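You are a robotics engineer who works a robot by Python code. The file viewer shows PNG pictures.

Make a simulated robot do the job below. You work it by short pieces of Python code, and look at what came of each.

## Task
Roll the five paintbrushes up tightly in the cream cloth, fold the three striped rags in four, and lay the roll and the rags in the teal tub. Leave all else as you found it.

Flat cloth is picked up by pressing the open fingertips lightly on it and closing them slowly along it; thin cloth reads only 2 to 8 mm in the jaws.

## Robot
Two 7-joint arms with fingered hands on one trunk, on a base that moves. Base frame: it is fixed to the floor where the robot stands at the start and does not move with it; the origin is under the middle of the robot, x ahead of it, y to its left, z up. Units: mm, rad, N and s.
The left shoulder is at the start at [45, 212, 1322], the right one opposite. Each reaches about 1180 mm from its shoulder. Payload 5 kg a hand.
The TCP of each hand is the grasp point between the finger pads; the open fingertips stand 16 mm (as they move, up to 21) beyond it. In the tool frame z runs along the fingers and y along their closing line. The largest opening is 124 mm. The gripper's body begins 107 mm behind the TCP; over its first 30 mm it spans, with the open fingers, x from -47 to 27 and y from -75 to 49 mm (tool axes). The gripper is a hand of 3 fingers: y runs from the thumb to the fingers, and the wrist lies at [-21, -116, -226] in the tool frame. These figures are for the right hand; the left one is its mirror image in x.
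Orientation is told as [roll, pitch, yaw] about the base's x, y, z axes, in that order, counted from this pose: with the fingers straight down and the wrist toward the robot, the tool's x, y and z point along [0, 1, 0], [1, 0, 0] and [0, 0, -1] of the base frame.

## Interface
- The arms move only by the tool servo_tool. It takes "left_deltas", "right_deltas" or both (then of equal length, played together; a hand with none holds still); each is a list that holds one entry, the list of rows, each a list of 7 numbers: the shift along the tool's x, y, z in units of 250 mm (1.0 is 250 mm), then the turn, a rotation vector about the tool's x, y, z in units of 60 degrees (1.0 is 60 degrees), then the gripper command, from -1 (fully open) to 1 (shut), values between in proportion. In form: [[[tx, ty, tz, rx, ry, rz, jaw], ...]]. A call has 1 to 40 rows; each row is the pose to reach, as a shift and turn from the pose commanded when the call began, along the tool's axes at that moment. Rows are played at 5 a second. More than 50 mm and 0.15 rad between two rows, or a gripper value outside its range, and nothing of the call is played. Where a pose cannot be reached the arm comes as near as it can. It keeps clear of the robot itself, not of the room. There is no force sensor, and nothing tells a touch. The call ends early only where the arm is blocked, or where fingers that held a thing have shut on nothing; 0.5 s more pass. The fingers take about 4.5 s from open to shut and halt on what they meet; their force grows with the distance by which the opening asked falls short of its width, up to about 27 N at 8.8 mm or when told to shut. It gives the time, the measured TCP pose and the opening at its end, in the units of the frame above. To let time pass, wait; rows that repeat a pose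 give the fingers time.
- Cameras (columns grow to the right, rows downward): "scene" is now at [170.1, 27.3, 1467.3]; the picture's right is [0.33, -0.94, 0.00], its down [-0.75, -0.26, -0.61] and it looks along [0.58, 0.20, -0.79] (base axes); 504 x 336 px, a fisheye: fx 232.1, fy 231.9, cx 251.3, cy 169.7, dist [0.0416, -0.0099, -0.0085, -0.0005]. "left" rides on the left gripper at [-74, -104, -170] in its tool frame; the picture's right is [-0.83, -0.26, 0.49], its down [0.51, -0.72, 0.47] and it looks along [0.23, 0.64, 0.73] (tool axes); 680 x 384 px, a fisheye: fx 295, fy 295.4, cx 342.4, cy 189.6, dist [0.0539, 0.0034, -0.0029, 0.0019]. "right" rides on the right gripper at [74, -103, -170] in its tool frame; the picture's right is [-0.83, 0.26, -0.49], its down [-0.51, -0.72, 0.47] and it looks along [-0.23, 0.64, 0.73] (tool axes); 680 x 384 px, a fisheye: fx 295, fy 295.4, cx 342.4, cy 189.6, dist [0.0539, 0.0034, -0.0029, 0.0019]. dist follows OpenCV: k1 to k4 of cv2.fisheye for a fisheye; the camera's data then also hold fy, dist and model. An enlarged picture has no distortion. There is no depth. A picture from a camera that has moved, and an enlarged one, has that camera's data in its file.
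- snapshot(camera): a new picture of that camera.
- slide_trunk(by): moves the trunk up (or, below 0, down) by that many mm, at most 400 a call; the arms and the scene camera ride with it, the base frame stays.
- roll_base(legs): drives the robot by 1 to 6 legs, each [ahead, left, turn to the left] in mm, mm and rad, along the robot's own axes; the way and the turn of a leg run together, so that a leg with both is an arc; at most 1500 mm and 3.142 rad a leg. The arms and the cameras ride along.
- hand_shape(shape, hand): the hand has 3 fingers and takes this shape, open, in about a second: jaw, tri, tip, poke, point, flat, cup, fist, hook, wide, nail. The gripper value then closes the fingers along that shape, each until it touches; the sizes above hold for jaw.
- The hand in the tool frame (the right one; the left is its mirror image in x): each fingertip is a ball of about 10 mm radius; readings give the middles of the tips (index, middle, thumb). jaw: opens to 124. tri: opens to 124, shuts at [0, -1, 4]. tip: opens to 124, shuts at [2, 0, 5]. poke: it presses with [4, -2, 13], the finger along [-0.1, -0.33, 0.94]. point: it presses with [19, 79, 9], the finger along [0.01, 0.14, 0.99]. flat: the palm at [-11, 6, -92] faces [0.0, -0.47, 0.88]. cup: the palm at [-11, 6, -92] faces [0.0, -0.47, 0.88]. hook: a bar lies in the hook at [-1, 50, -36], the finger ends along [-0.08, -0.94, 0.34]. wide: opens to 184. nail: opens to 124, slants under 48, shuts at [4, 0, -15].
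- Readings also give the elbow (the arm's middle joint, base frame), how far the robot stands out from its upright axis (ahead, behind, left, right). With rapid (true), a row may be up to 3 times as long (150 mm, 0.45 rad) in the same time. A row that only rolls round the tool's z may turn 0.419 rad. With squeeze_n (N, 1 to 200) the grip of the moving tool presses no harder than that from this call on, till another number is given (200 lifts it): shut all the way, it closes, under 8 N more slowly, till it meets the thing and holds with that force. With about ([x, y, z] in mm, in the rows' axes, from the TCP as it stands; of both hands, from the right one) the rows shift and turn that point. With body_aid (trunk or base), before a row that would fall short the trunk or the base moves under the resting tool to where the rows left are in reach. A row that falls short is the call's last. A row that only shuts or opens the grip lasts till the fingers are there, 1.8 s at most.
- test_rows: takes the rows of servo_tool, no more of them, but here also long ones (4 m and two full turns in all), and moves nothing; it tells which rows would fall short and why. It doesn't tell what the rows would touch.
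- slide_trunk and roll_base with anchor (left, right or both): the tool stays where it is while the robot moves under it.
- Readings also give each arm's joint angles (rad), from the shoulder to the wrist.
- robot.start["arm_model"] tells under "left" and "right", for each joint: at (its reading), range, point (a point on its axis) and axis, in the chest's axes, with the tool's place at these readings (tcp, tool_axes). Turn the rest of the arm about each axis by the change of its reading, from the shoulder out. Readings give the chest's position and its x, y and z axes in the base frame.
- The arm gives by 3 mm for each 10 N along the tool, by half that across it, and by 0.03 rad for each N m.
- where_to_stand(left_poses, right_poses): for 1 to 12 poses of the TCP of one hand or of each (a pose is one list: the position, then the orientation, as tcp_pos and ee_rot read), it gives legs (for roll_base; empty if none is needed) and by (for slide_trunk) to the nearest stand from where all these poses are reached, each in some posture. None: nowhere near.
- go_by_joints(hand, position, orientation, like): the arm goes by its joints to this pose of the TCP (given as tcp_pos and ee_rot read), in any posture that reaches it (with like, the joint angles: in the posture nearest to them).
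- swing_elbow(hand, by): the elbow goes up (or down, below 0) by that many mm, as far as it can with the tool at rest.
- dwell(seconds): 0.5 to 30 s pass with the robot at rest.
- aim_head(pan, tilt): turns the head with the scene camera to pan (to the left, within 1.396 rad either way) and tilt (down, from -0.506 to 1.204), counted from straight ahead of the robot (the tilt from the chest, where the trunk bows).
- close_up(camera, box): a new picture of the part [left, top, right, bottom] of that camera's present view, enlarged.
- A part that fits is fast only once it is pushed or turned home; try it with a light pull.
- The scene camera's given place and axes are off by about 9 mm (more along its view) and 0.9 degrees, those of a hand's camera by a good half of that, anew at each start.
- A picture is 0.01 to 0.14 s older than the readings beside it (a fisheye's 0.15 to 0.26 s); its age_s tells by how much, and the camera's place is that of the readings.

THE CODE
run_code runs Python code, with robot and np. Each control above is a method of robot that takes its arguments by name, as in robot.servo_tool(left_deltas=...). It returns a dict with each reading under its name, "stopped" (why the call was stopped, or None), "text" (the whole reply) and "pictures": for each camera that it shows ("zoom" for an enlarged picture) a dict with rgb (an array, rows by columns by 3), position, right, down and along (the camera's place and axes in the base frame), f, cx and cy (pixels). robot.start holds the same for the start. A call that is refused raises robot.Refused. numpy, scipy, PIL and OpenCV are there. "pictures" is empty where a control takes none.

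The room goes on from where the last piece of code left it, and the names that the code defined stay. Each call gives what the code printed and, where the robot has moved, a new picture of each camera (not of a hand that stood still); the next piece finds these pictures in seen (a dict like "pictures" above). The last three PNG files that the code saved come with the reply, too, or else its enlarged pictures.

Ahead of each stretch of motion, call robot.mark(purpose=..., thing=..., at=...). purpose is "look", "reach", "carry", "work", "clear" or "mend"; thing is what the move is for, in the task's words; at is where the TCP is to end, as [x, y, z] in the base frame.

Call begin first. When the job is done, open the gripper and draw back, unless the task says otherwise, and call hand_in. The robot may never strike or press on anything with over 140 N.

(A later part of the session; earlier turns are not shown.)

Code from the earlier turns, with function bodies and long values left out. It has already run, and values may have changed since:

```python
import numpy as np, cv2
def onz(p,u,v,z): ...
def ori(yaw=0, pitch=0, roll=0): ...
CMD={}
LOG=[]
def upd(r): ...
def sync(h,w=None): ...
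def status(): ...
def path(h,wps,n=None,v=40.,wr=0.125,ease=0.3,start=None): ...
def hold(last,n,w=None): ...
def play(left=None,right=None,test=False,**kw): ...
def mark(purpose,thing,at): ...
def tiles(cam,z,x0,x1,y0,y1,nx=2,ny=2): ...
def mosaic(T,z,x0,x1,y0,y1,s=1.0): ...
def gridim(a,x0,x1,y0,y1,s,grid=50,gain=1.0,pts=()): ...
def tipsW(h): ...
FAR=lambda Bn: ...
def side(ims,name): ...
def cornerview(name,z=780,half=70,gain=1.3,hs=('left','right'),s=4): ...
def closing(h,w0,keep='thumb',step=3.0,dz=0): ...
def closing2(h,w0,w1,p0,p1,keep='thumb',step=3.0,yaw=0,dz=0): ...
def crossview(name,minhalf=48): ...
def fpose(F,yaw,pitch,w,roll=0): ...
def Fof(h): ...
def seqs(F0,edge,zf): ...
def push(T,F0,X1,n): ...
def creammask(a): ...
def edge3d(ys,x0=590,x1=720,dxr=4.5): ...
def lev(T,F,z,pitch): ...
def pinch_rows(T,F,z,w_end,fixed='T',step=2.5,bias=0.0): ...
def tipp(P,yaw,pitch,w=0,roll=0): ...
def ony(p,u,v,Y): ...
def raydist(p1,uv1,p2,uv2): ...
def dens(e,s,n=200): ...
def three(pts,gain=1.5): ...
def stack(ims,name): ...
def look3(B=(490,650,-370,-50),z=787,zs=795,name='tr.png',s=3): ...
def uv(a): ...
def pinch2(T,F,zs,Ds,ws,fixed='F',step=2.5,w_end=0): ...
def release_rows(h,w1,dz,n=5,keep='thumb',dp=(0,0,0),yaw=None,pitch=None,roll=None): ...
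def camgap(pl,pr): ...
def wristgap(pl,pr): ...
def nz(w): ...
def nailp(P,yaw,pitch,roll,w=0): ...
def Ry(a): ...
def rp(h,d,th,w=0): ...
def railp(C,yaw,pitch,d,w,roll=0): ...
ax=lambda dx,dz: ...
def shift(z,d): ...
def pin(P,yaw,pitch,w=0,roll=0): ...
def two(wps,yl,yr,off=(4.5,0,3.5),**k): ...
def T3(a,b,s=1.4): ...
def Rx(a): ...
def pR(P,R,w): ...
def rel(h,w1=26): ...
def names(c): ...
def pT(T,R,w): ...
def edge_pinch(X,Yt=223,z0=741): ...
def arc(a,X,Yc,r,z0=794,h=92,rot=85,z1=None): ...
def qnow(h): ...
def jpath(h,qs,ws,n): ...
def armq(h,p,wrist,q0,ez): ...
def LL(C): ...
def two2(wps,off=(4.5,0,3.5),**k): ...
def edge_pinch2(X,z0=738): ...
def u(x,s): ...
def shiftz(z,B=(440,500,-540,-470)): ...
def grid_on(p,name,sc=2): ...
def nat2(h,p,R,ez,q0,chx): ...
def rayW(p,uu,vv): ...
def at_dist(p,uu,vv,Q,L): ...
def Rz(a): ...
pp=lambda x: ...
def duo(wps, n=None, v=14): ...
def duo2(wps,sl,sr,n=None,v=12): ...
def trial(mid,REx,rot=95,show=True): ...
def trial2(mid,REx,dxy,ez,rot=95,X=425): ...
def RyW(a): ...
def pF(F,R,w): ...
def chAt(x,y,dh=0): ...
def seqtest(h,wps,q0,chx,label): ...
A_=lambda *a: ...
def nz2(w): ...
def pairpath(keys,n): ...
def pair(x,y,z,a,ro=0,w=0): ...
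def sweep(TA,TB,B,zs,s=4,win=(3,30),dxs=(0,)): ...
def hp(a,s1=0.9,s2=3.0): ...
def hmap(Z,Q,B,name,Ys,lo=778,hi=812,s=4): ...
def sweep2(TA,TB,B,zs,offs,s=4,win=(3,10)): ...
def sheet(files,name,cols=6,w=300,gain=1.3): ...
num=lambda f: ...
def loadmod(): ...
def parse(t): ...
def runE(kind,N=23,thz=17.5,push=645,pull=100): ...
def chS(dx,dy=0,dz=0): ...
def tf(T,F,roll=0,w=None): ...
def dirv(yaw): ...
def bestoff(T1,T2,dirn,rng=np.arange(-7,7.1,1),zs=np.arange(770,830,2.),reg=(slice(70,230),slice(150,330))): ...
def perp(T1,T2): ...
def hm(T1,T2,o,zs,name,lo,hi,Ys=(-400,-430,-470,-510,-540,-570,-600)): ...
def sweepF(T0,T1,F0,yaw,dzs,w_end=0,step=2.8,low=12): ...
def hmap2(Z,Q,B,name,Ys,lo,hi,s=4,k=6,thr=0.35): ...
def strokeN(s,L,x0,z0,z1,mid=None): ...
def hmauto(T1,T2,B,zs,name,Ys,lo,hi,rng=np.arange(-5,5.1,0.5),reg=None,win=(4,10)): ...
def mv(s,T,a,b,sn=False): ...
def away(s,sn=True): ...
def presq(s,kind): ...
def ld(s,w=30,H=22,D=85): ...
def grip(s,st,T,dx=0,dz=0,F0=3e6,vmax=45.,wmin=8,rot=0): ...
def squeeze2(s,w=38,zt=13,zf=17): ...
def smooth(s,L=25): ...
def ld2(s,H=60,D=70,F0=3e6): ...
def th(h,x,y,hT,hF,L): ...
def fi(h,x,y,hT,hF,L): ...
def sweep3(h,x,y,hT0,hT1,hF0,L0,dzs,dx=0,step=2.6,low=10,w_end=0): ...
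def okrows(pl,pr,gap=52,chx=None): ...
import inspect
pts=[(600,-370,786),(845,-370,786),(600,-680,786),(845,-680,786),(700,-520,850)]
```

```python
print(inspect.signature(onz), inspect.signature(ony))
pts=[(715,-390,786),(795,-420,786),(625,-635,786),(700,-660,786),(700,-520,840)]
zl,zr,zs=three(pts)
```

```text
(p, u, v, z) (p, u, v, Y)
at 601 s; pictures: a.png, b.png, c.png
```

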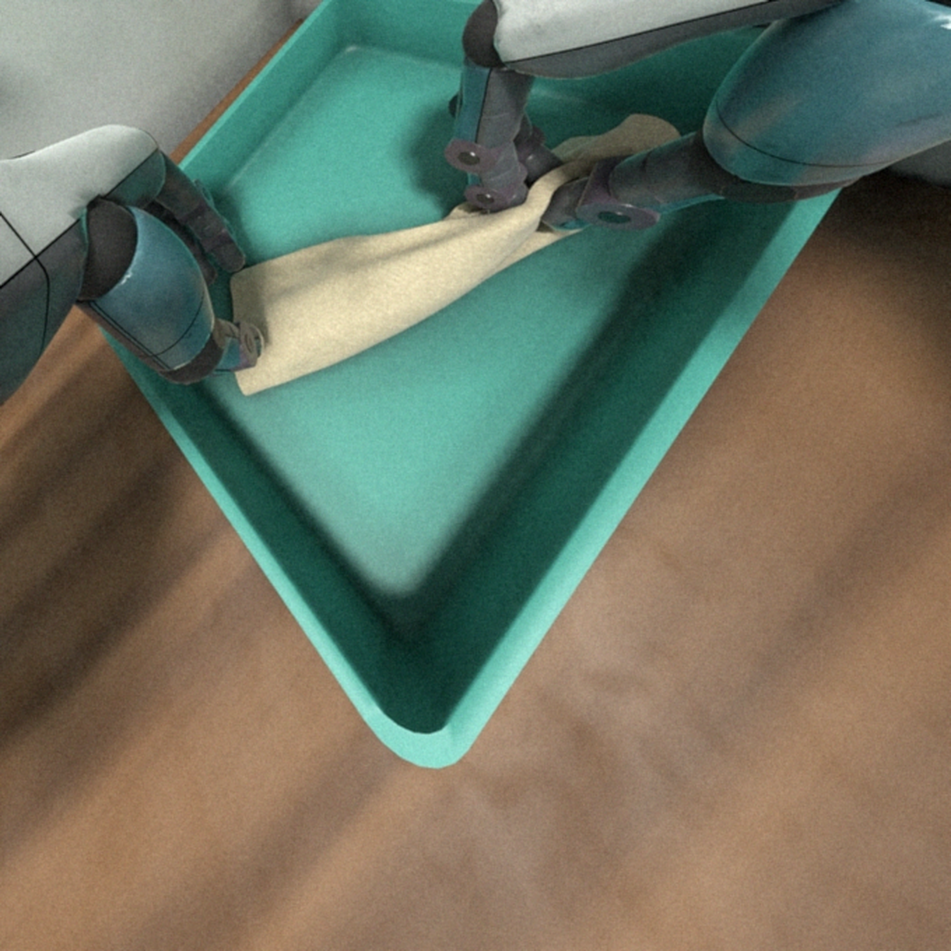

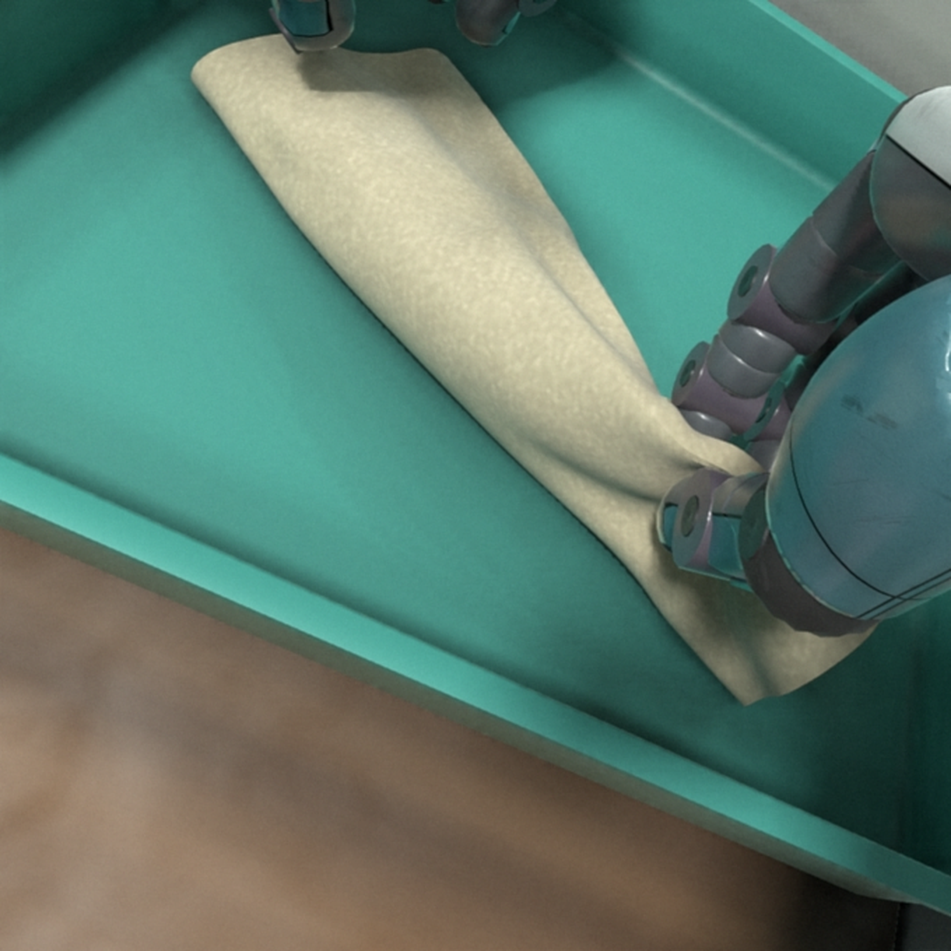

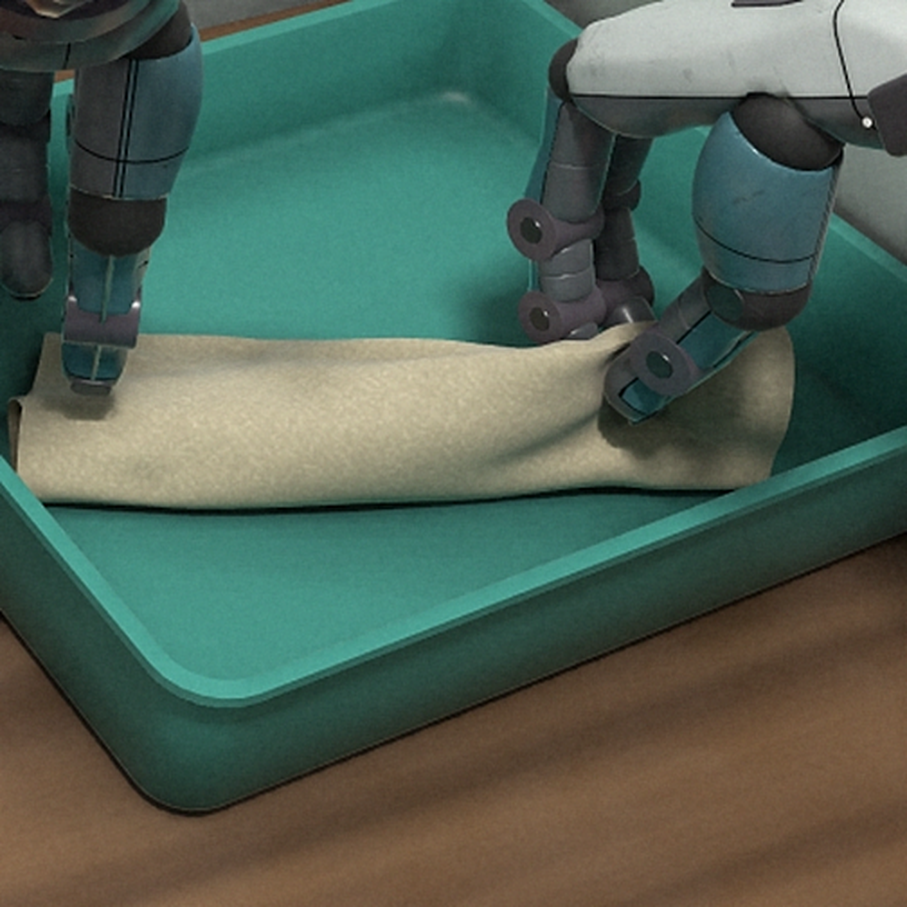

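```python
for nm,pl_,z in [('near',[(195,75),(300,235),(400,340),(520,465),(640,590),(748,703)],790),('far',[(440,52),(510,150),(570,245),(660,390)],800)]:
    print(nm,[onz(zr,u(a,1.4),u(b,1.4),z).round()[:2].tolist() for a,b in pl_])
for nm,pl_,z in [('near',[(40,503),(300,512),(560,495),(770,488)],788),('far',[(45,333),(300,338),(530,348),(790,335)],802)]:
    print(nm,[onz(zs,u(a,1.8),u(b,1.8),z).round()[:2].tolist() for a,b in pl_])
for nm,pl_,z in [('near',[(246,394),(370,345),(500,272),(580,230)],790),('far',[(232,275),(330,240),(450,215)],802)]:
    print(nm,[onz(zl,u(a,1.4),u(b,1.4),z).round()[:2].tolist() for a,b in pl_])
print(tipsW('right').round(), tipsW('left').round())
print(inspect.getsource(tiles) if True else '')
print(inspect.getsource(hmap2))
```

```text
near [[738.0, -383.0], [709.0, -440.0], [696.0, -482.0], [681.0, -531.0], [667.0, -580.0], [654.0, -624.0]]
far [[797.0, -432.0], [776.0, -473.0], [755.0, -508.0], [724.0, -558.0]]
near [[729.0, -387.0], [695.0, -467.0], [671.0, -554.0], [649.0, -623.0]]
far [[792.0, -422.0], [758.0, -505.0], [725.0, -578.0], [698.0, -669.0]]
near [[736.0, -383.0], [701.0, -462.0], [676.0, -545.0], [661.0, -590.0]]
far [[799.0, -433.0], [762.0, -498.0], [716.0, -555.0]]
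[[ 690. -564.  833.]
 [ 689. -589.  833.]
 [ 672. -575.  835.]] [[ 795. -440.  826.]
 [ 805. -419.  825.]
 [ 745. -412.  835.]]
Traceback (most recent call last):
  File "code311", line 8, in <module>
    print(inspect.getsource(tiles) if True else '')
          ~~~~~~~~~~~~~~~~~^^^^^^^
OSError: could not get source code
at 601 s; pictures: none, as the robot has not moved
```

```python
B=(630,820,-680,-370)
TR=tiles('right',810,*B,2,3); TL=tiles('left',810,*B,2,3); TS=tiles('scene',810,*B,2,3)
zs_=np.arange(775,850,1.5)
Z,Q=hmauto(TR,TS,B,zs_,'a.png',[-420,-450,-480,-510,-540],775,850)
Z2,Q2=hmauto(TR,TL,B,zs_,'b.png',[-420,-450,-480,-510,-540],775,850)
side([gridim(mosaic(T_,805,*B,2),*B,2,grid=20,gain=1.4) for T_ in (TR,TS)],'c.png')
```

```text
offset -2.5 0.2
offset -2.5 0.26
at 601 s; pictures: a.png, b.png, c.png
```

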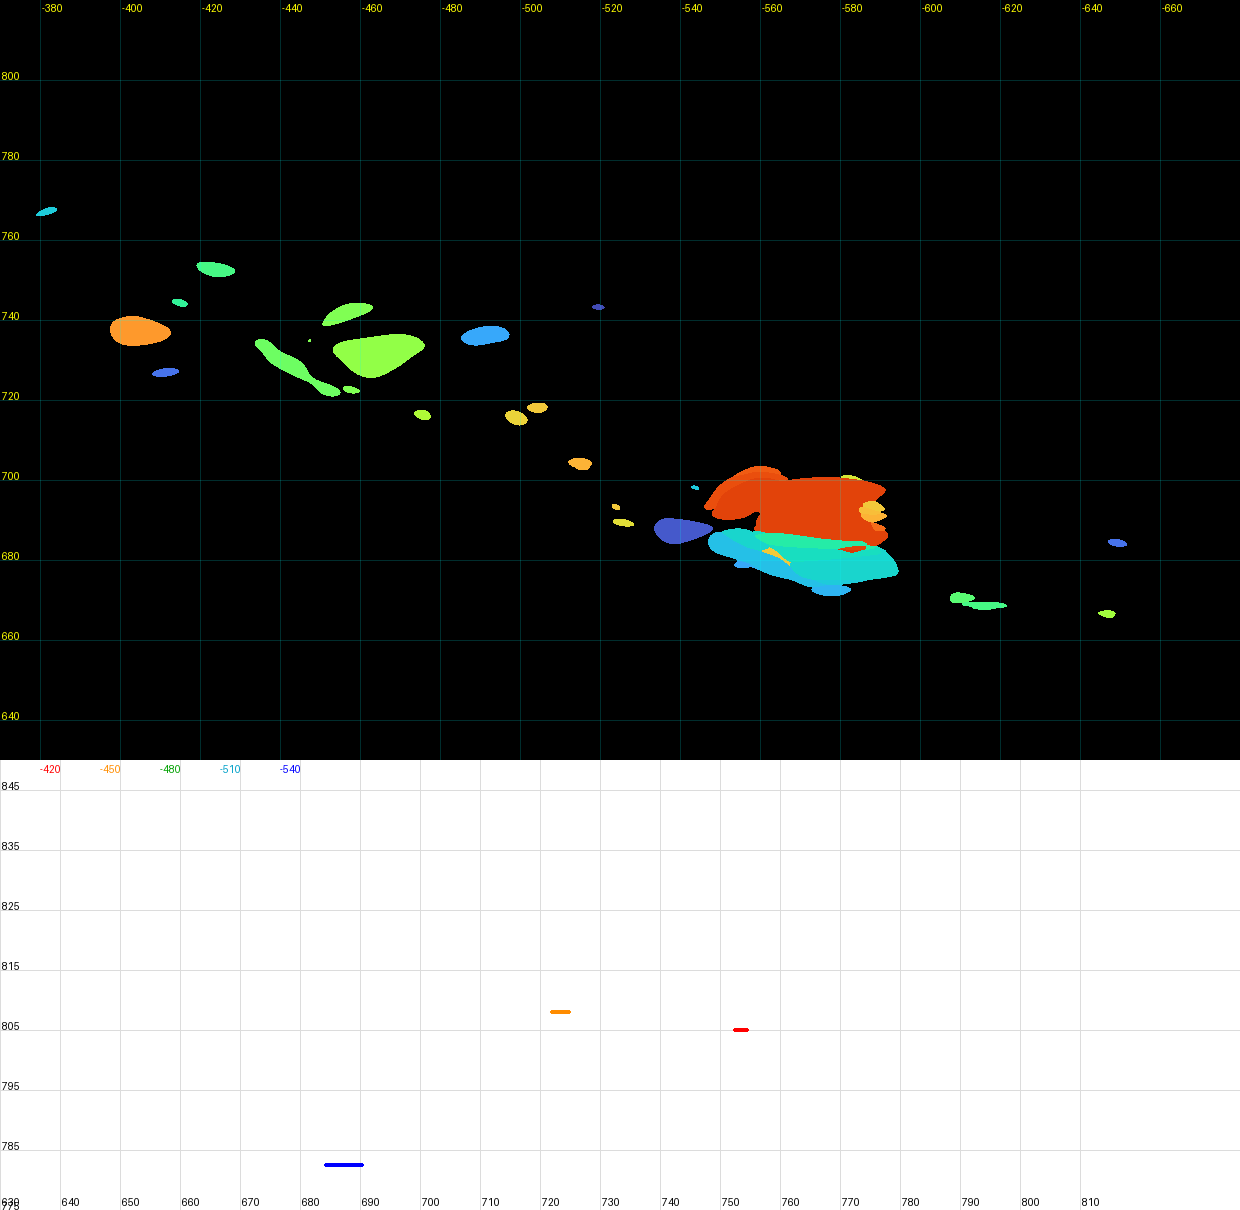

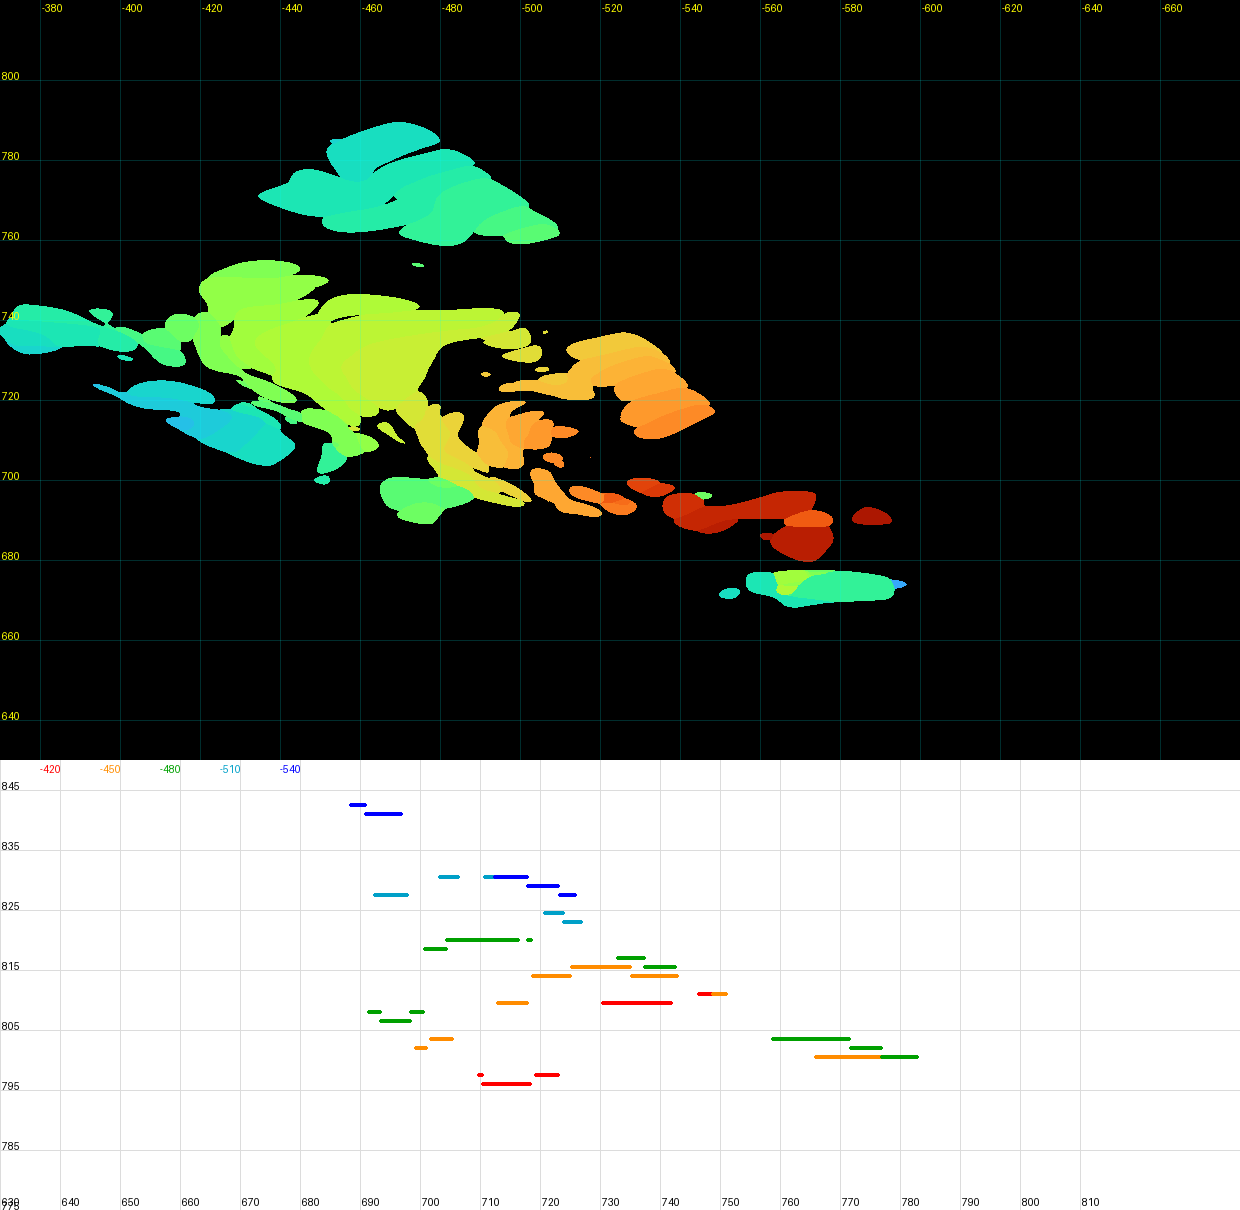

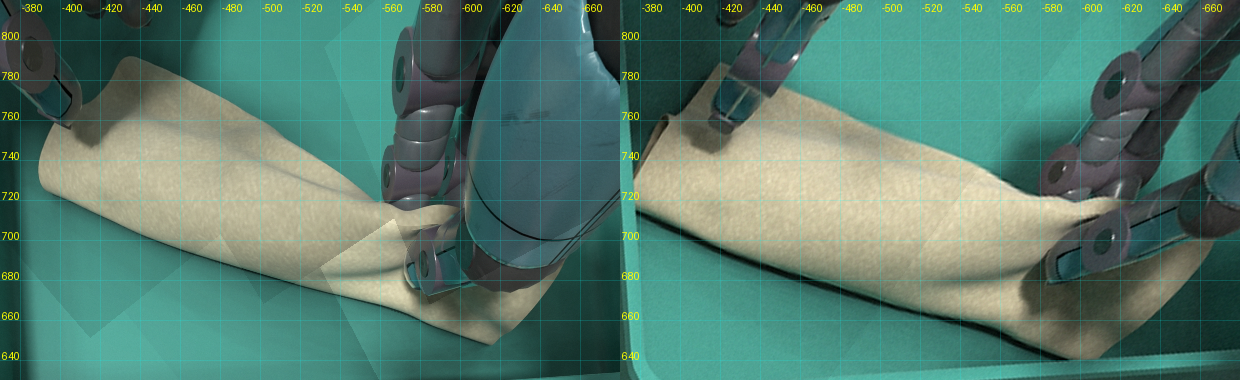

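```python
import os
import re,ast
def parse(t):
    d={}
    for l in t.split('\n'):
        if ':' in l:
            k,v=l.split(':',1)
            try: d[k]=ast.literal_eval(v.strip())
            except: d[k]=v.strip()
    return d
for i,t in enumerate(LOG):
    d=parse(t)
    if d.get('left_shape')=='nail' or d.get('right_shape')=='nail':
        print(i,d['time'],'L',round(d['left_tcp_pos'][2]),d['left_grip_width'],d['left_ee_rot'][1],np.round(d['left_fingertips']).astype(int).tolist(),'| R',round(d['right_tcp_pos'][2]),d['right_grip_width'],np.round(d['right_fingertips']).astype(int).tolist())
print(os.listdir('pics')[:10], len(os.listdir('pics')))
```

```text
1 28.8 L 826 28.6 -0.004 [[-4, 24, -14], [13, -4, -57], [-3, -26, -17]] | R 825 27.1 [[5, 22, -15], [-12, -4, -56], [3, -23, -17]]
2 31.6 L 776 26.6 -0.004 [[-5, 22, -15], [13, -6, -56], [-3, -23, -17]] | R 777 27.3 [[4, 22, -15], [-13, -4, -56], [3, -23, -17]]
3 32.9 L 775 25.3 -0.005 [[-5, 22, -14], [13, -6, -56], [-3, -23, -17]] | R 777 25.5 [[5, 22, -15], [-13, -4, -56], [3, -23, -17]]
4 35.0 L 775 7.2 -0.004 [[-6, 12, -16], [12, -4, -68], [-3, -16, -18]] | R 776 9.8 [[6, 12, -16], [-13, -4, -67], [3, -17, -17]]
5 39.6 L 840 6.8 -0.003 [[-6, 12, -16], [12, -4, -68], [-3, -16, -18]] | R 792 7.9 [[6, 12, -16], [-13, -4, -69], [3, -17, -17]]
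6 42.2 L 840 6.8 -0.003 [[-6, 12, -16], [12, -4, -68], [-3, -16, -18]] | R 780 22.1 [[4, 22, -13], [-13, -5, -57], [3, -22, -15]]
7 46.0 L 797 6.8 -0.007 [[-6, 12, -16], [12, -4, -68], [-3, -16, -18]] | R 870 25.3 [[5, 22, -15], [-13, -5, -56], [3, -24, -16]]
8 47.9 L 793 21.0 -0.007 [[-5, 22, -14], [13, -5, -58], [-2, -22, -17]] | R 870 25.3 [[5, 22, -15], [-13, -5, -56], [3, -24, -16]]
9 53.7 L 814 24.8 -0.002 [[-5, 23, -14], [13, -5, -57], [-3, -24, -17]] | R 812 25.3 [[5, 22, -15], [-13, -5, -56], [3, -24, -16]]
10 55.6 L 776 24.8 -0.002 [[-5, 22, -14], [13, -5, -57], [-3, -24, -17]] | R 777 25.9 [[6, 23, -15], [-13, -5, -56], [3, -24, -16]]
11 57.5 L 776 6.8 -0.002 [[-6, 10, -14], [14, -4, -66], [-3, -16, -17]] | R 776 8.1 [[5, 12, -15], [-13, -5, -64], [3, -17, -17]]
12 61.9 L 836 4.6 -0.002 [[-7, 11, -14], [13, -4, -68], [-3, -15, -16]] | R 799 5.8 [[5, 12, -15], [-13, -2, -69], [4, -15, -16]]
13 63.9 L 836 4.6 -0.002 [[-7, 11, -14], [13, -4, -68], [-3, -15, -16]] | R 793 22.3 [[5, 21, -14], [-13, -4, -57], [2, -23, -16]]
14 67.7 L 804 4.8 -0.004 [[-7, 11, -14], [13, -4, -68], [-3, -16, -17]] | R 870 25.6 [[5, 23, -14], [-13, -4, -57], [3, -24, -16]]
15 69.7 L 792 20.6 -0.002 [[-5, 21, -15], [12, -4, -58], [-2, -22, -17]] | R 870 25.6 [[5, 23, -14], [-13, -4, -57], [3, -24, -16]]
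16 73.1 L 802 23.8 -0.054 [[-5, 23, -14], [12, -4, -58], [-3, -23, -15]] | R 870 25.6 [[5, 23, -14], [-13, -4, -57], [3, -24, -16]]
17 75.4 L 776 24.3 -0.002 [[-5, 22, -14], [12, -4, -58], [-3, -23, -15]] | R 870 25.6 [[5, 23, -14], [-13, -4, -57], [3, -24, -16]]
18 77.3 L 776 6.8 0.0 [[-6, 12, -16], [13, -4, -66], [-3, -16, -17]] | R 870 25.6 [[5, 23, -14], [-13, -4, -57], [3, -24, -16]]
19 81.2 L 803 6.8 -0.004 [[-6, 12, -16], [12, -4, -68], [-3, -16, -17]] | R 870 25.6 [[5, 23, -14], [-13, -4, -57], [3, -24, -16]]
20 83.7 L 791 18.8 -0.004 [[-6, 20, -14], [13, -6, -56], [-2, -20, -16]] | R 870 25.6 [[5, 23, -14], [-13, -4, -57], [3, -24, -16]]
21 85.8 L 836 49.6 0.0 [[-3, 34, -13], [13, -6, -56], [-3, -35, -15]] | R 870 25.6 [[5, 23, -14], [-13, -4, -57], [3, -24, -16]]
22 90.0 L 832 45.9 -0.002 [[-7, 32, 5], [15, 33, 5], [0, -34, 4]] | R 870 25.6 [[5, 23, -14], [-13, -4, -57], [3, -24, -16]]
23 91.5 L 807 45.4 -0.002 [[-7, 32, 5], [15, 33, 5], [0, -34, 4]] | R 870 25.6 [[5, 23, -14], [-13, -4, -57], [3, -24, -16]]
24 92.4 L 804 45.4 -0.002 [[-7, 32, 5], [15, 33, 5], [0, -34, 4]] | R 870 25.6 [[5, 23, -14], [-13, -4, -57], [3, -24, -16]]
25 94.4 L 801 45.0 -0.014 [[-8, 35, 5], [16, 33, 5], [0, -34, 4]] | R 870 25.6 [[5, 23, -14], [-13, -4, -57], [3, -24, -16]]
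26 98.3 L 812 33.6 -0.002 [[-8, 26, 5], [14, 28, 5], [0, -24, 3]] | R 870 25.6 [[5, 23, -14], [-13, -4, -57], [3, -24, -16]]
27 100.0 L 796 27.1 -0.003 [[-8, 22, 4], [14, 23, 6], [0, -24, 4]] | R 870 25.6 [[5, 23, -14], [-13, -4, -57], [3, -24, -16]]
28 101.7 L 796 4.6 -0.004 [[-9, 12, 5], [17, 11, 5], [0, -15, 5]] | R 870 25.6 [[5, 23, -14], [-13, -4, -57], [3, -24, -16]]
29 103.2 L 826 0.0 -0.199 [[-9, 7, 5], [15, 5, 4], [0, -8, 4]] | R 870 25.6 [[5, 23, -14], [-13, -4, -57], [3, -24, -16]]
30 109.9 L 779 25.9 -0.003 [[-5, 21, -15], [12, -4, -59], [-3, -24, -16]] | R 870 25.6 [[5, 23, -14], [-13, -4, -57], [3, -24, -16]]
31 111.8 L 779 4.6 -0.002 [[-6, 10, -14], [13, -3, -65], [-3, -16, -16]] | R 870 25.6 [[5, 23, -14], [-13, -4, -57], [3, -24, -16]]
32 114.2 L 806 4.6 -0.382 [[-6, 10, -14], [12, -3, -70], [-3, -16, -16]] | R 870 25.6 [[5, 23, -14], [-13, -4, -57], [3, -24, -16]]
33 115.4 L 798 4.6 -0.382 [[-6, 10, -14], [12, -3, -70], [-3, -16, -16]] | R 870 25.6 [[5, 23, -14], [-13, -4, -57], [3, -24, -16]]
34 117.7 L 797 17.2 -0.382 [[-4, 19, -15], [13, -4, -57], [-4, -21, -16]] | R 870 25.6 [[5, 23, -14], [-13, -4, -57], [3, -24, -16]]
35 119.8 L 838 49.4 0.004 [[-3, 35, -13], [13, -4, -57], [-3, -36, -15]] | R 870 25.6 [[5, 23, -14], [-13, -4, -57], [3, -24, -16]]
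36 121.6 L 806 26.7 0.087 [[-5, 22, -15], [13, -4, -58], [-3, -23, -16]] | R 871 25.6 [[5, 23, -14], [-13, -4, -57], [3, -24, -16]]
37 123.5 L 780 24.8 0.077 [[-5, 22, -15], [13, -5, -56], [-3, -22, -17]] | R 870 25.6 [[5, 23, -14], [-13, -4, -57], [3, -24, -16]]
38 125.4 L 780 4.0 0.077 [[-6, 11, -14], [13, -5, -64], [-1, -16, -16]] | R 870 25.6 [[5, 23, -14], [-13, -4, -57], [3, -24, -16]]
39 127.5 L 808 4.0 0.489 [[-6, 11, -14], [14, -4, -67], [-3, -16, -16]] | R 870 25.6 [[5, 23, -14], [-13, -4, -57], [3, -24, -16]]
40 129.2 L 800 4.0 -0.001 [[-6, 11, -14], [14, -4, -67], [-3, -16, -16]] | R 870 25.6 [[5, 23, -14], [-13, -4, -57], [3, -24, -16]]
41 131.2 L 791 19.9 0.0 [[-6, 20, -15], [14, -4, -56], [-2, -20, -16]] | R 870 25.6 [[5, 23, -14], [-13, -4, -57], [3, -24, -16]]
42 132.5 L 838 39.8 -0.002 [[-4, 30, -15], [14, -5, -58], [-4, -30, -16]] | R 870 25.6 [[5, 23, -14], [-13, -4, -57], [3, -24, -16]]
43 135.5 L 798 79.0 -0.002 [[-9, 48, 5], [16, 50, 5], [0, -50, 4]] | R 870 25.6 [[5, 23, -14], [-13, -4, -57], [3, -24, -16]]
44 137.8 L 798 48.4 -0.002 [[-8, 35, 5], [15, 35, 5], [0, -35, 4]] | R 870 25.6 [[5, 23, -14], [-13, -4, -57], [3, -24, -16]]
84 250.5 L 824 63.8 -0.019 [[-1, 41, -2], [13, -4, -56], [1, -44, -2]] | R 827 53.5 [[2, 37, -10], [-13, -5, -56], [2, -38, -11]]
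85 254.6 L 778 50.2 -0.021 [[-3, 32, -13], [12, -3, -71], [-2, -33, -14]] | R 780 50.5 [[3, 32, -12], [-12, -3, -71], [3, -34, -14]]
86 259.6 L 794 19.1 -0.019 [[-5, 19, -14], [13, -3, -67], [-3, -19, -17]] | R 797 19.6 [[6, 19, -15], [-13, -5, -67], [3, -20, -17]]
87 263.2 L 853 10.7 0.361 [[-6, 15, -15], [13, -3, -71], [-4, -15, -16]] | R 855 7.8 [[6, 14, -15], [-13, -5, -67], [3, -13, -18]]
88 275.0 L 804 9.8 0.227 [[-5, 14, -14], [13, -3, -71], [-4, -15, -17]] | R 807 7.6 [[6, 14, -15], [-13, -5, -67], [2, -13, -19]]
89 277.6 L 790 9.4 0.054 [[-4, 15, -16], [13, -3, -71], [-4, -15, -17]] | R 797 7.8 [[6, 14, -15], [-13, -5, -67], [2, -13, -18]]
90 283.3 L 868 63.4 -0.05 [[0, 41, -2], [13, -3, -56], [-1, -43, -3]] | R 876 63.6 [[1, 41, -2], [-13, -5, -57], [1, -43, -4]]
133 489.5 L 842 69.5 -0.012 [[-1, 31, 0], [13, -5, -60], [-1, -34, 4]] | R 846 68.8 [[1, 34, 0], [-14, -5, -61], [1, -37, 2]]
134 491.4 L 798 72.8 -0.011 [[0, 46, 4], [13, -4, -58], [-1, -49, 4]] | R 799 71.5 [[1, 46, 5], [-14, -3, -58], [0, -47, 4]]
135 494.3 L 796 71.5 -0.008 [[0, 39, 5], [13, -2, -71], [0, -40, 2]] | R 798 70.5 [[1, 37, 3], [-13, -3, -71], [0, -43, 1]]
136 497.6 L 800 71.0 -0.023 [[-3, 21, 2], [13, -2, -71], [-3, -21, -1]] | R 795 60.1 [[1, 41, -6], [-13, -5, -57], [1, -41, -7]]
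137 501.9 L 792 60.0 -0.016 [[0, 39, -5], [13, -4, -57], [-2, -40, -7]] | R 794 60.1 [[1, 41, -6], [-13, -5, -57], [1, -41, -7]]
138 504.4 L 781 27.8 -0.019 [[-4, 24, -14], [13, -4, -66], [-4, -25, -16]] | R 782 29.5 [[4, 25, -14], [-14, -4, -67], [4, -26, -15]]
139 511.2 L 846 27.0 -0.016 [[-5, 24, -14], [13, -3, -71], [-3, -25, -15]] | R 849 29.2 [[4, 25, -14], [-13, -3, -70], [4, -26, -15]]
140 525.9 L 864 23.2 -0.017 [[-6, 17, -16], [13, -3, -71], [-3, -18, -18]] | R 866 25.3 [[5, 18, -17], [-13, -3, -70], [4, -17, -18]]
141 530.7 L 905 55.0 -0.019 [[-1, 39, -8], [13, -4, -57], [0, -38, -10]] | R 852 71.2 [[9, 47, 5], [-16, 44, 5], [0, -44, 4]]
['1779_zoom.png', '1297_scene.json', '294_right.json', '147_right.json', '1131_zoom.json', '1313_zoom.json', '1658_left.png', '222_right.json', '1451_scene.json', '1113_right.json'] 3936
at 601 s; pictures: none, as the robot has not moved
```

```python
C=np.array([724.5,-448.5])
for yaw,pitch,roll in [(-19,-3,-5),(-19,-3,-9),(-22,-3,-9),(-25,-3,-9),(-19,-3,-12)]:
    R=ori(yaw,pitch,roll); 
    P=np.array([*C,779.5])  # middle between the nail balls' lowest line
    pl=path('left',[(np.array([*C,850.]),R,55),(np.array([*C,788.]),R,55)])
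    print(yaw,pitch,roll); okrows(pl,hold(CMD['right'],len(pl)),gap=49)
```

```text
-19 -3 -5
left err 0.0 margin [1.07, 0.31, 0.86, 1.09, 1.92, 0.84, 1.57] elbowY 61.0 wristY -368.0 max dw 8.6
right err 0.0 margin [2.03, 1.17, 2.49, 0.89, 1.94, 0.63, 2.88] elbowY -555.0 wristY -611.0 max dw 0.0
camgap 50
-19 -3 -9
left err 0.0 margin [1.08, 0.33, 0.88, 1.09, 1.92, 0.88, 1.54] elbowY 69.0 wristY -358.0 max dw 8.4
right err 0.0 margin [2.03, 1.17, 2.49, 0.89, 1.94, 0.63, 2.88] elbowY -555.0 wristY -611.0 max dw 0.0
camgap 62
-22 -3 -9
left err 0.0 margin [1.08, 0.33, 0.89, 1.09, 1.92, 0.89, 1.6] elbowY 70.0 wristY -355.0 max dw 8.5
right err 0.0 margin [2.03, 1.17, 2.49, 0.89, 1.94, 0.63, 2.88] elbowY -555.0 wristY -611.0 max dw 0.0
camgap 68
-25 -3 -9
left err 0.0 margin [1.08, 0.33, 0.9, 1.09, 1.91, 0.89, 1.66] elbowY 71.0 wristY -354.0 max dw 8.4
right err 0.0 margin [2.03, 1.17, 2.49, 0.89, 1.94, 0.63, 2.88] elbowY -555.0 wristY -611.0 max dw 0.0
camgap 74
-19 -3 -12
left err 0.0 margin [1.08, 0.33, 0.9, 1.09, 1.92, 0.89, 1.53] elbowY 71.0 wristY -353.0 max dw 8.0
right err 0.0 margin [2.03, 1.17, 2.49, 0.89, 1.94, 0.63, 2.88] elbowY -555.0 wristY -611.0 max dw 0.0
camgap 72
at 601 s; pictures: none, as the robot has not moved
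```

```python
RL=ori(-20,-3,-9)
pl=path('left',[(np.array([*C,852.]),RL,58)],n=5)
if okrows(pl,hold(CMD['right'],len(pl)),gap=49):
    mark('reach','roll of paintbrushes',[*C,788])
    play(pl,None,squeeze_n=200)
    r=robot.hand_shape(shape='nail',hand='left'); upd(r); sync('left'); status()
    w0=CMD['left'][2]; n=int(np.ceil((w0-55)/5.4))
    pl=path('left',[(np.array([*C,828.]),RL,55)],n=n,ease=0)
    if okrows(pl,hold(CMD['right'],len(pl)),gap=49): play(pl,None)
    status(); print(tipsW('left').round())
    zl,zr,zs=three([(715,-390,786),(795,-420,786),(670,-520,786),(750,-540,786),(725,-450,850)])
```

```text
left err 0.0 margin [1.08, 0.32, 0.93, 1.04, 1.89, 0.89, 1.59] elbowY 66.0 wristY -353.0 max dw 5.1
right err 0.0 margin [2.03, 1.17, 2.49, 0.89, 1.94, 0.63, 2.88] elbowY -555.0 wristY -611.0 max dw 0.0
camgap 65
left W [ 723.4 -448.7  850.2] ypr [-20.1  -2.8  -9.2] w 116.5 | cmd-meas [0. 0. 0.] [0. 0. 0.] elbow [ 569.   85. 1120.] q [1.88, -0.04, -1.64, 1.3, 0.75, -1.11, 1.42]
right W [ 680.3 -573.8  836.1] ypr [4.4 2.2 1.9] w 4.2 | cmd-meas [-0.3 -0.2  1.9] [ 0.1 -0.2 -0.4] elbow [ 162. -554.  915.] q [0.94, 0.77, -0.08, 1.62, 0.92, -1.38, -0.13]
t 603.6 stopped None trunk [-409.0, 154.0]
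left err 0.0 margin [1.11, 0.36, 0.91, 1.24, 2.14, 0.92, 1.57] elbowY 82.0 wristY -352.0 max dw 3.0
right err 0.0 margin [2.03, 1.17, 2.49, 0.89, 1.94, 0.63, 2.88] elbowY -555.0 wristY -611.0 max dw 0.0
camgap 65
left W [ 725.1 -448.4  828.2] ypr [-20.1  -2.7  -9.2] w 82.0 | cmd-meas [-0.6 -0.1 -0.2] [ 0.1 -0.3  0.1] elbow [ 563.   85. 1091.] q [1.82, -0.04, -1.6, 1.28, 0.69, -1.11, 1.39]
right W [ 680.9 -573.9  836.1] ypr [4.4 2.2 1.9] w 4.2 | cmd-meas [-0.9 -0.1  1.9] [ 0.1 -0.2 -0.4] elbow [ 162. -554.  915.] q [0.94, 0.77, -0.08, 1.62, 0.92, -1.38, -0.13]
t 604.3 stopped None trunk [-409.0, 154.0]
[[ 772. -465.  826.]
 [ 726. -426.  881.]
 [ 674. -430.  823.]]
at 605 s; pictures: scene, left, a.png, b.png, c.png
```

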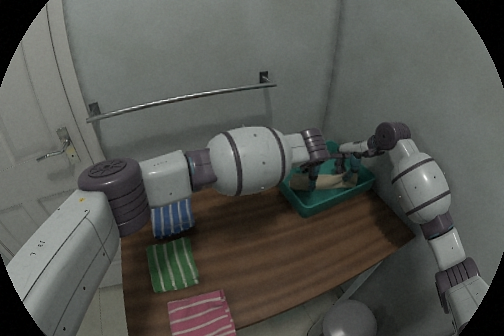

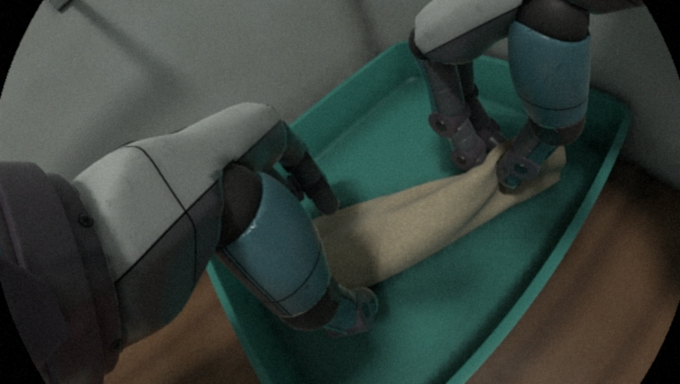

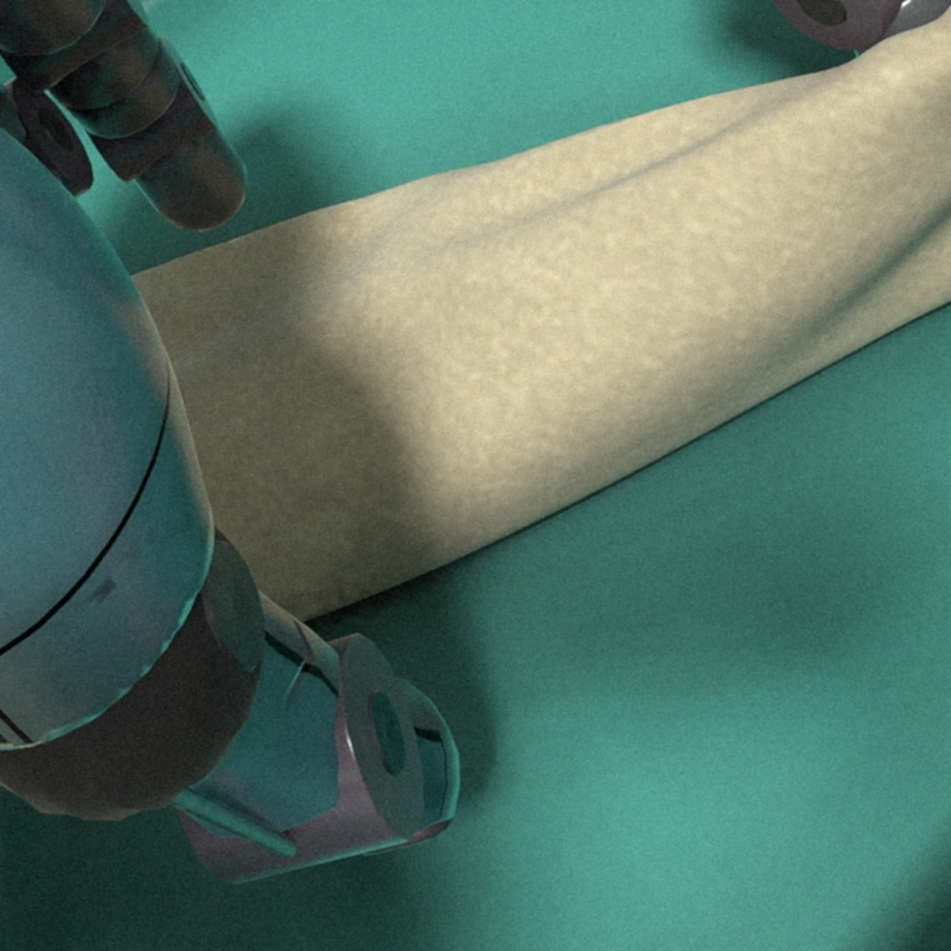

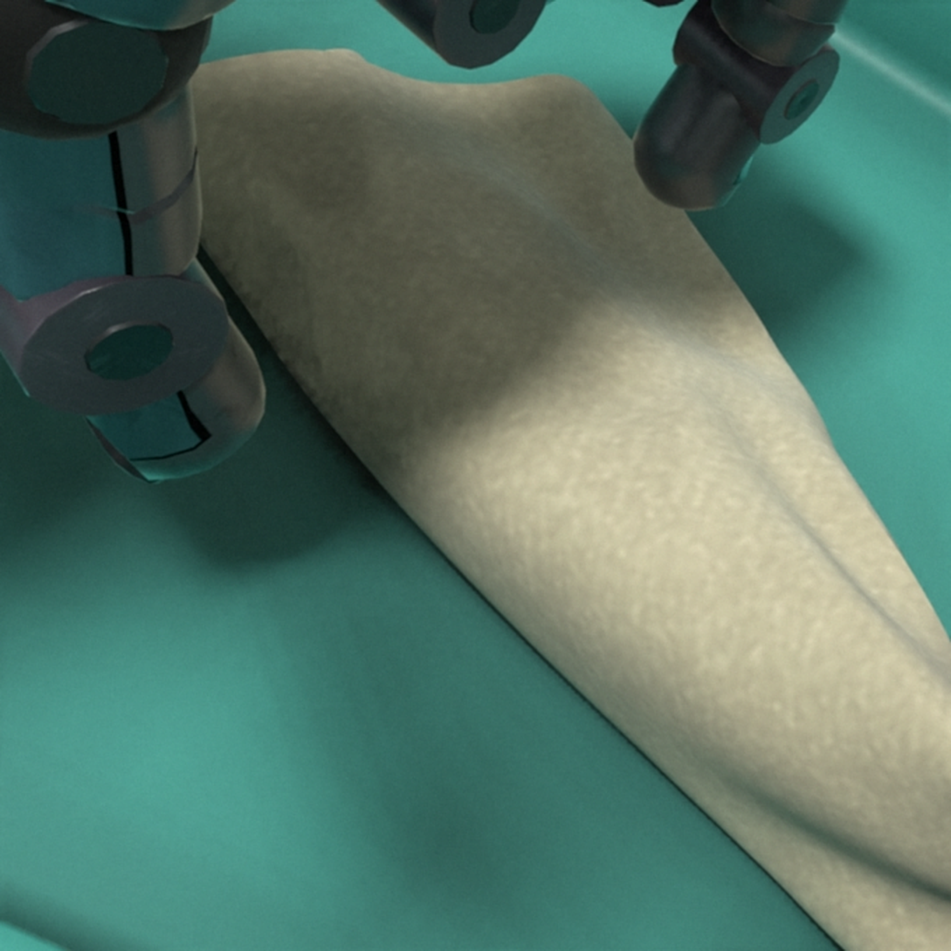

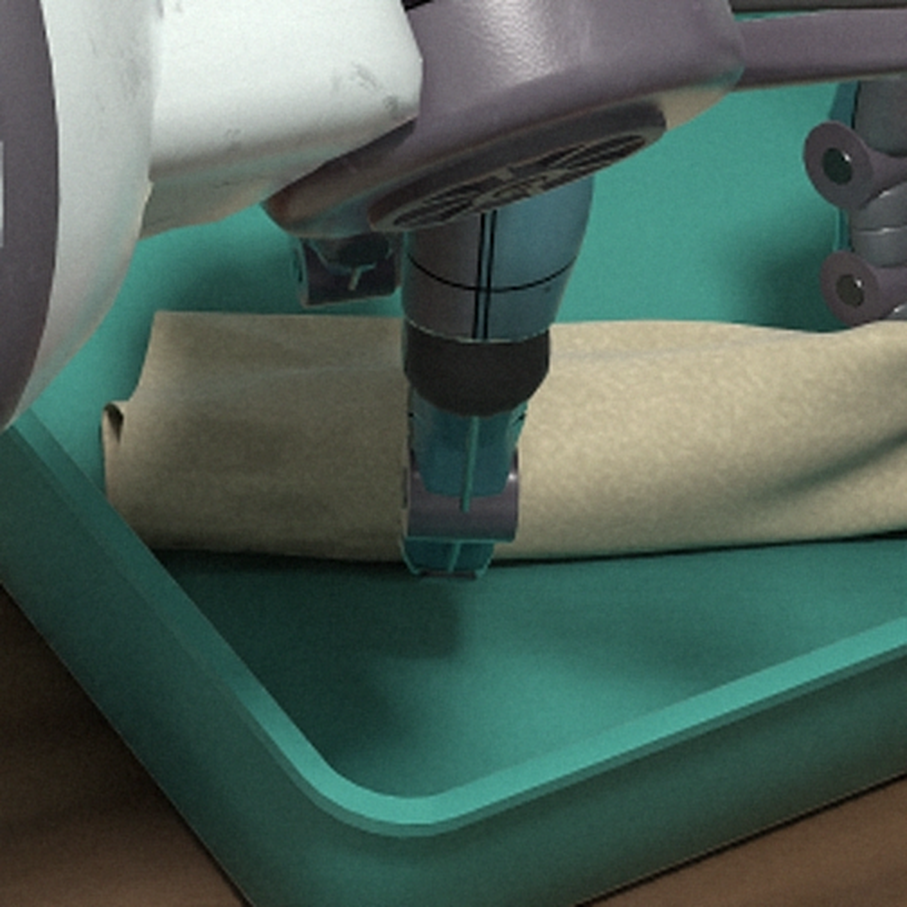

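```python
B=(670,810,-540,-400)
TR=tiles('right',810,*B,2,2); TL=tiles('left',810,*B,2,2)
zs_=np.arange(780,840,1.0)
Z2,Q2=hmauto(TR,TL,B,zs_,'b.png',[-430,-450,-470,-490,-510],780,840)
r=robot.snapshot(camera='left'); print({k:v for k,v in r.items() if k not in('pictures',)})
```

```text
offset -3.5 0.49
{'stopped': None, 'text': 'taken', 'taken': ''}
at 605 s; pictures: b.png
```

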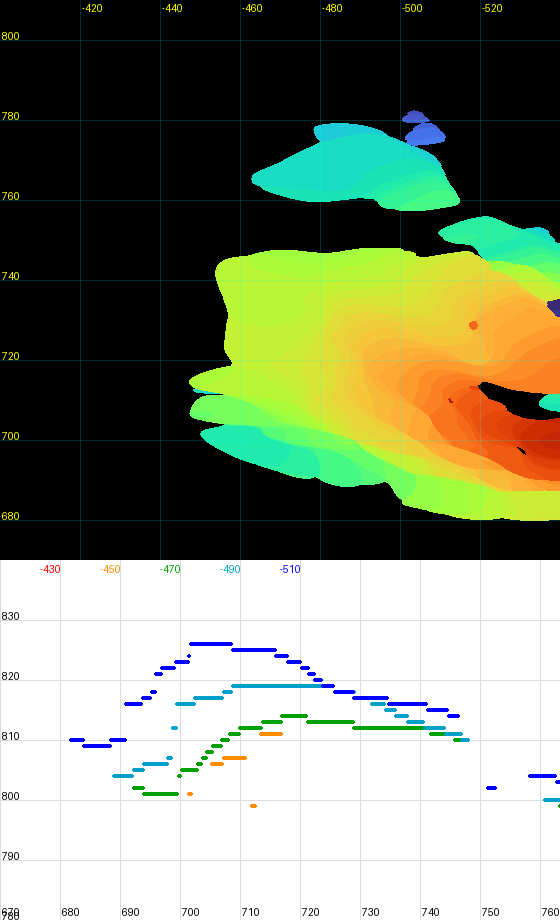

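```python
C=np.array([727.,-449.5])
pl=path('left',[(np.array([*C,815.]),RL,55)],n=4,ease=0); pl+=path('left',[(np.array([*C,789.]),RL,55)],n=6,start=pl[-1])
if okrows(pl,hold(CMD['right'],len(pl)),gap=49): play(pl,None)
status(); print(tipsW('left').round())
zl,zr,zs=three([(715,-390,786),(795,-420,786),(670,-520,786),(750,-540,786),(725,-450,840)])
```

```text
left err 0.0 margin [1.15, 0.34, 0.94, 1.19, 2.18, 0.89, 1.6] elbowY 79.0 wristY -353.0 max dw 0.0
right err 0.0 margin [2.03, 1.17, 2.49, 0.89, 1.94, 0.63, 2.88] elbowY -555.0 wristY -611.0 max dw 0.0
camgap 66
left W [ 726.8 -449.1  789.7] ypr [-20.1  -2.8  -9.2] w 55.0 | cmd-meas [ 0.2 -0.4 -0.7] [ 0.1 -0.2  0.1] elbow [ 555.   80. 1068.] q [1.77, -0.05, -1.61, 1.23, 0.65, -1.07, 1.39]
right W [ 680.3 -573.8  836.2] ypr [4.4 2.2 1.9] w 4.2 | cmd-meas [-0.3 -0.2  1.8] [ 0.1 -0.2 -0.4] elbow [ 162. -554.  915.] q [0.94, 0.77, -0.08, 1.62, 0.92, -1.38, -0.13]
t 607.3 stopped None trunk [-409.0, 154.0]
[[ 761. -462.  801.]
 [ 728. -427.  842.]
 [ 690. -437.  798.]]
at 607 s; pictures: scene, left, a.png, b.png, c.png
```

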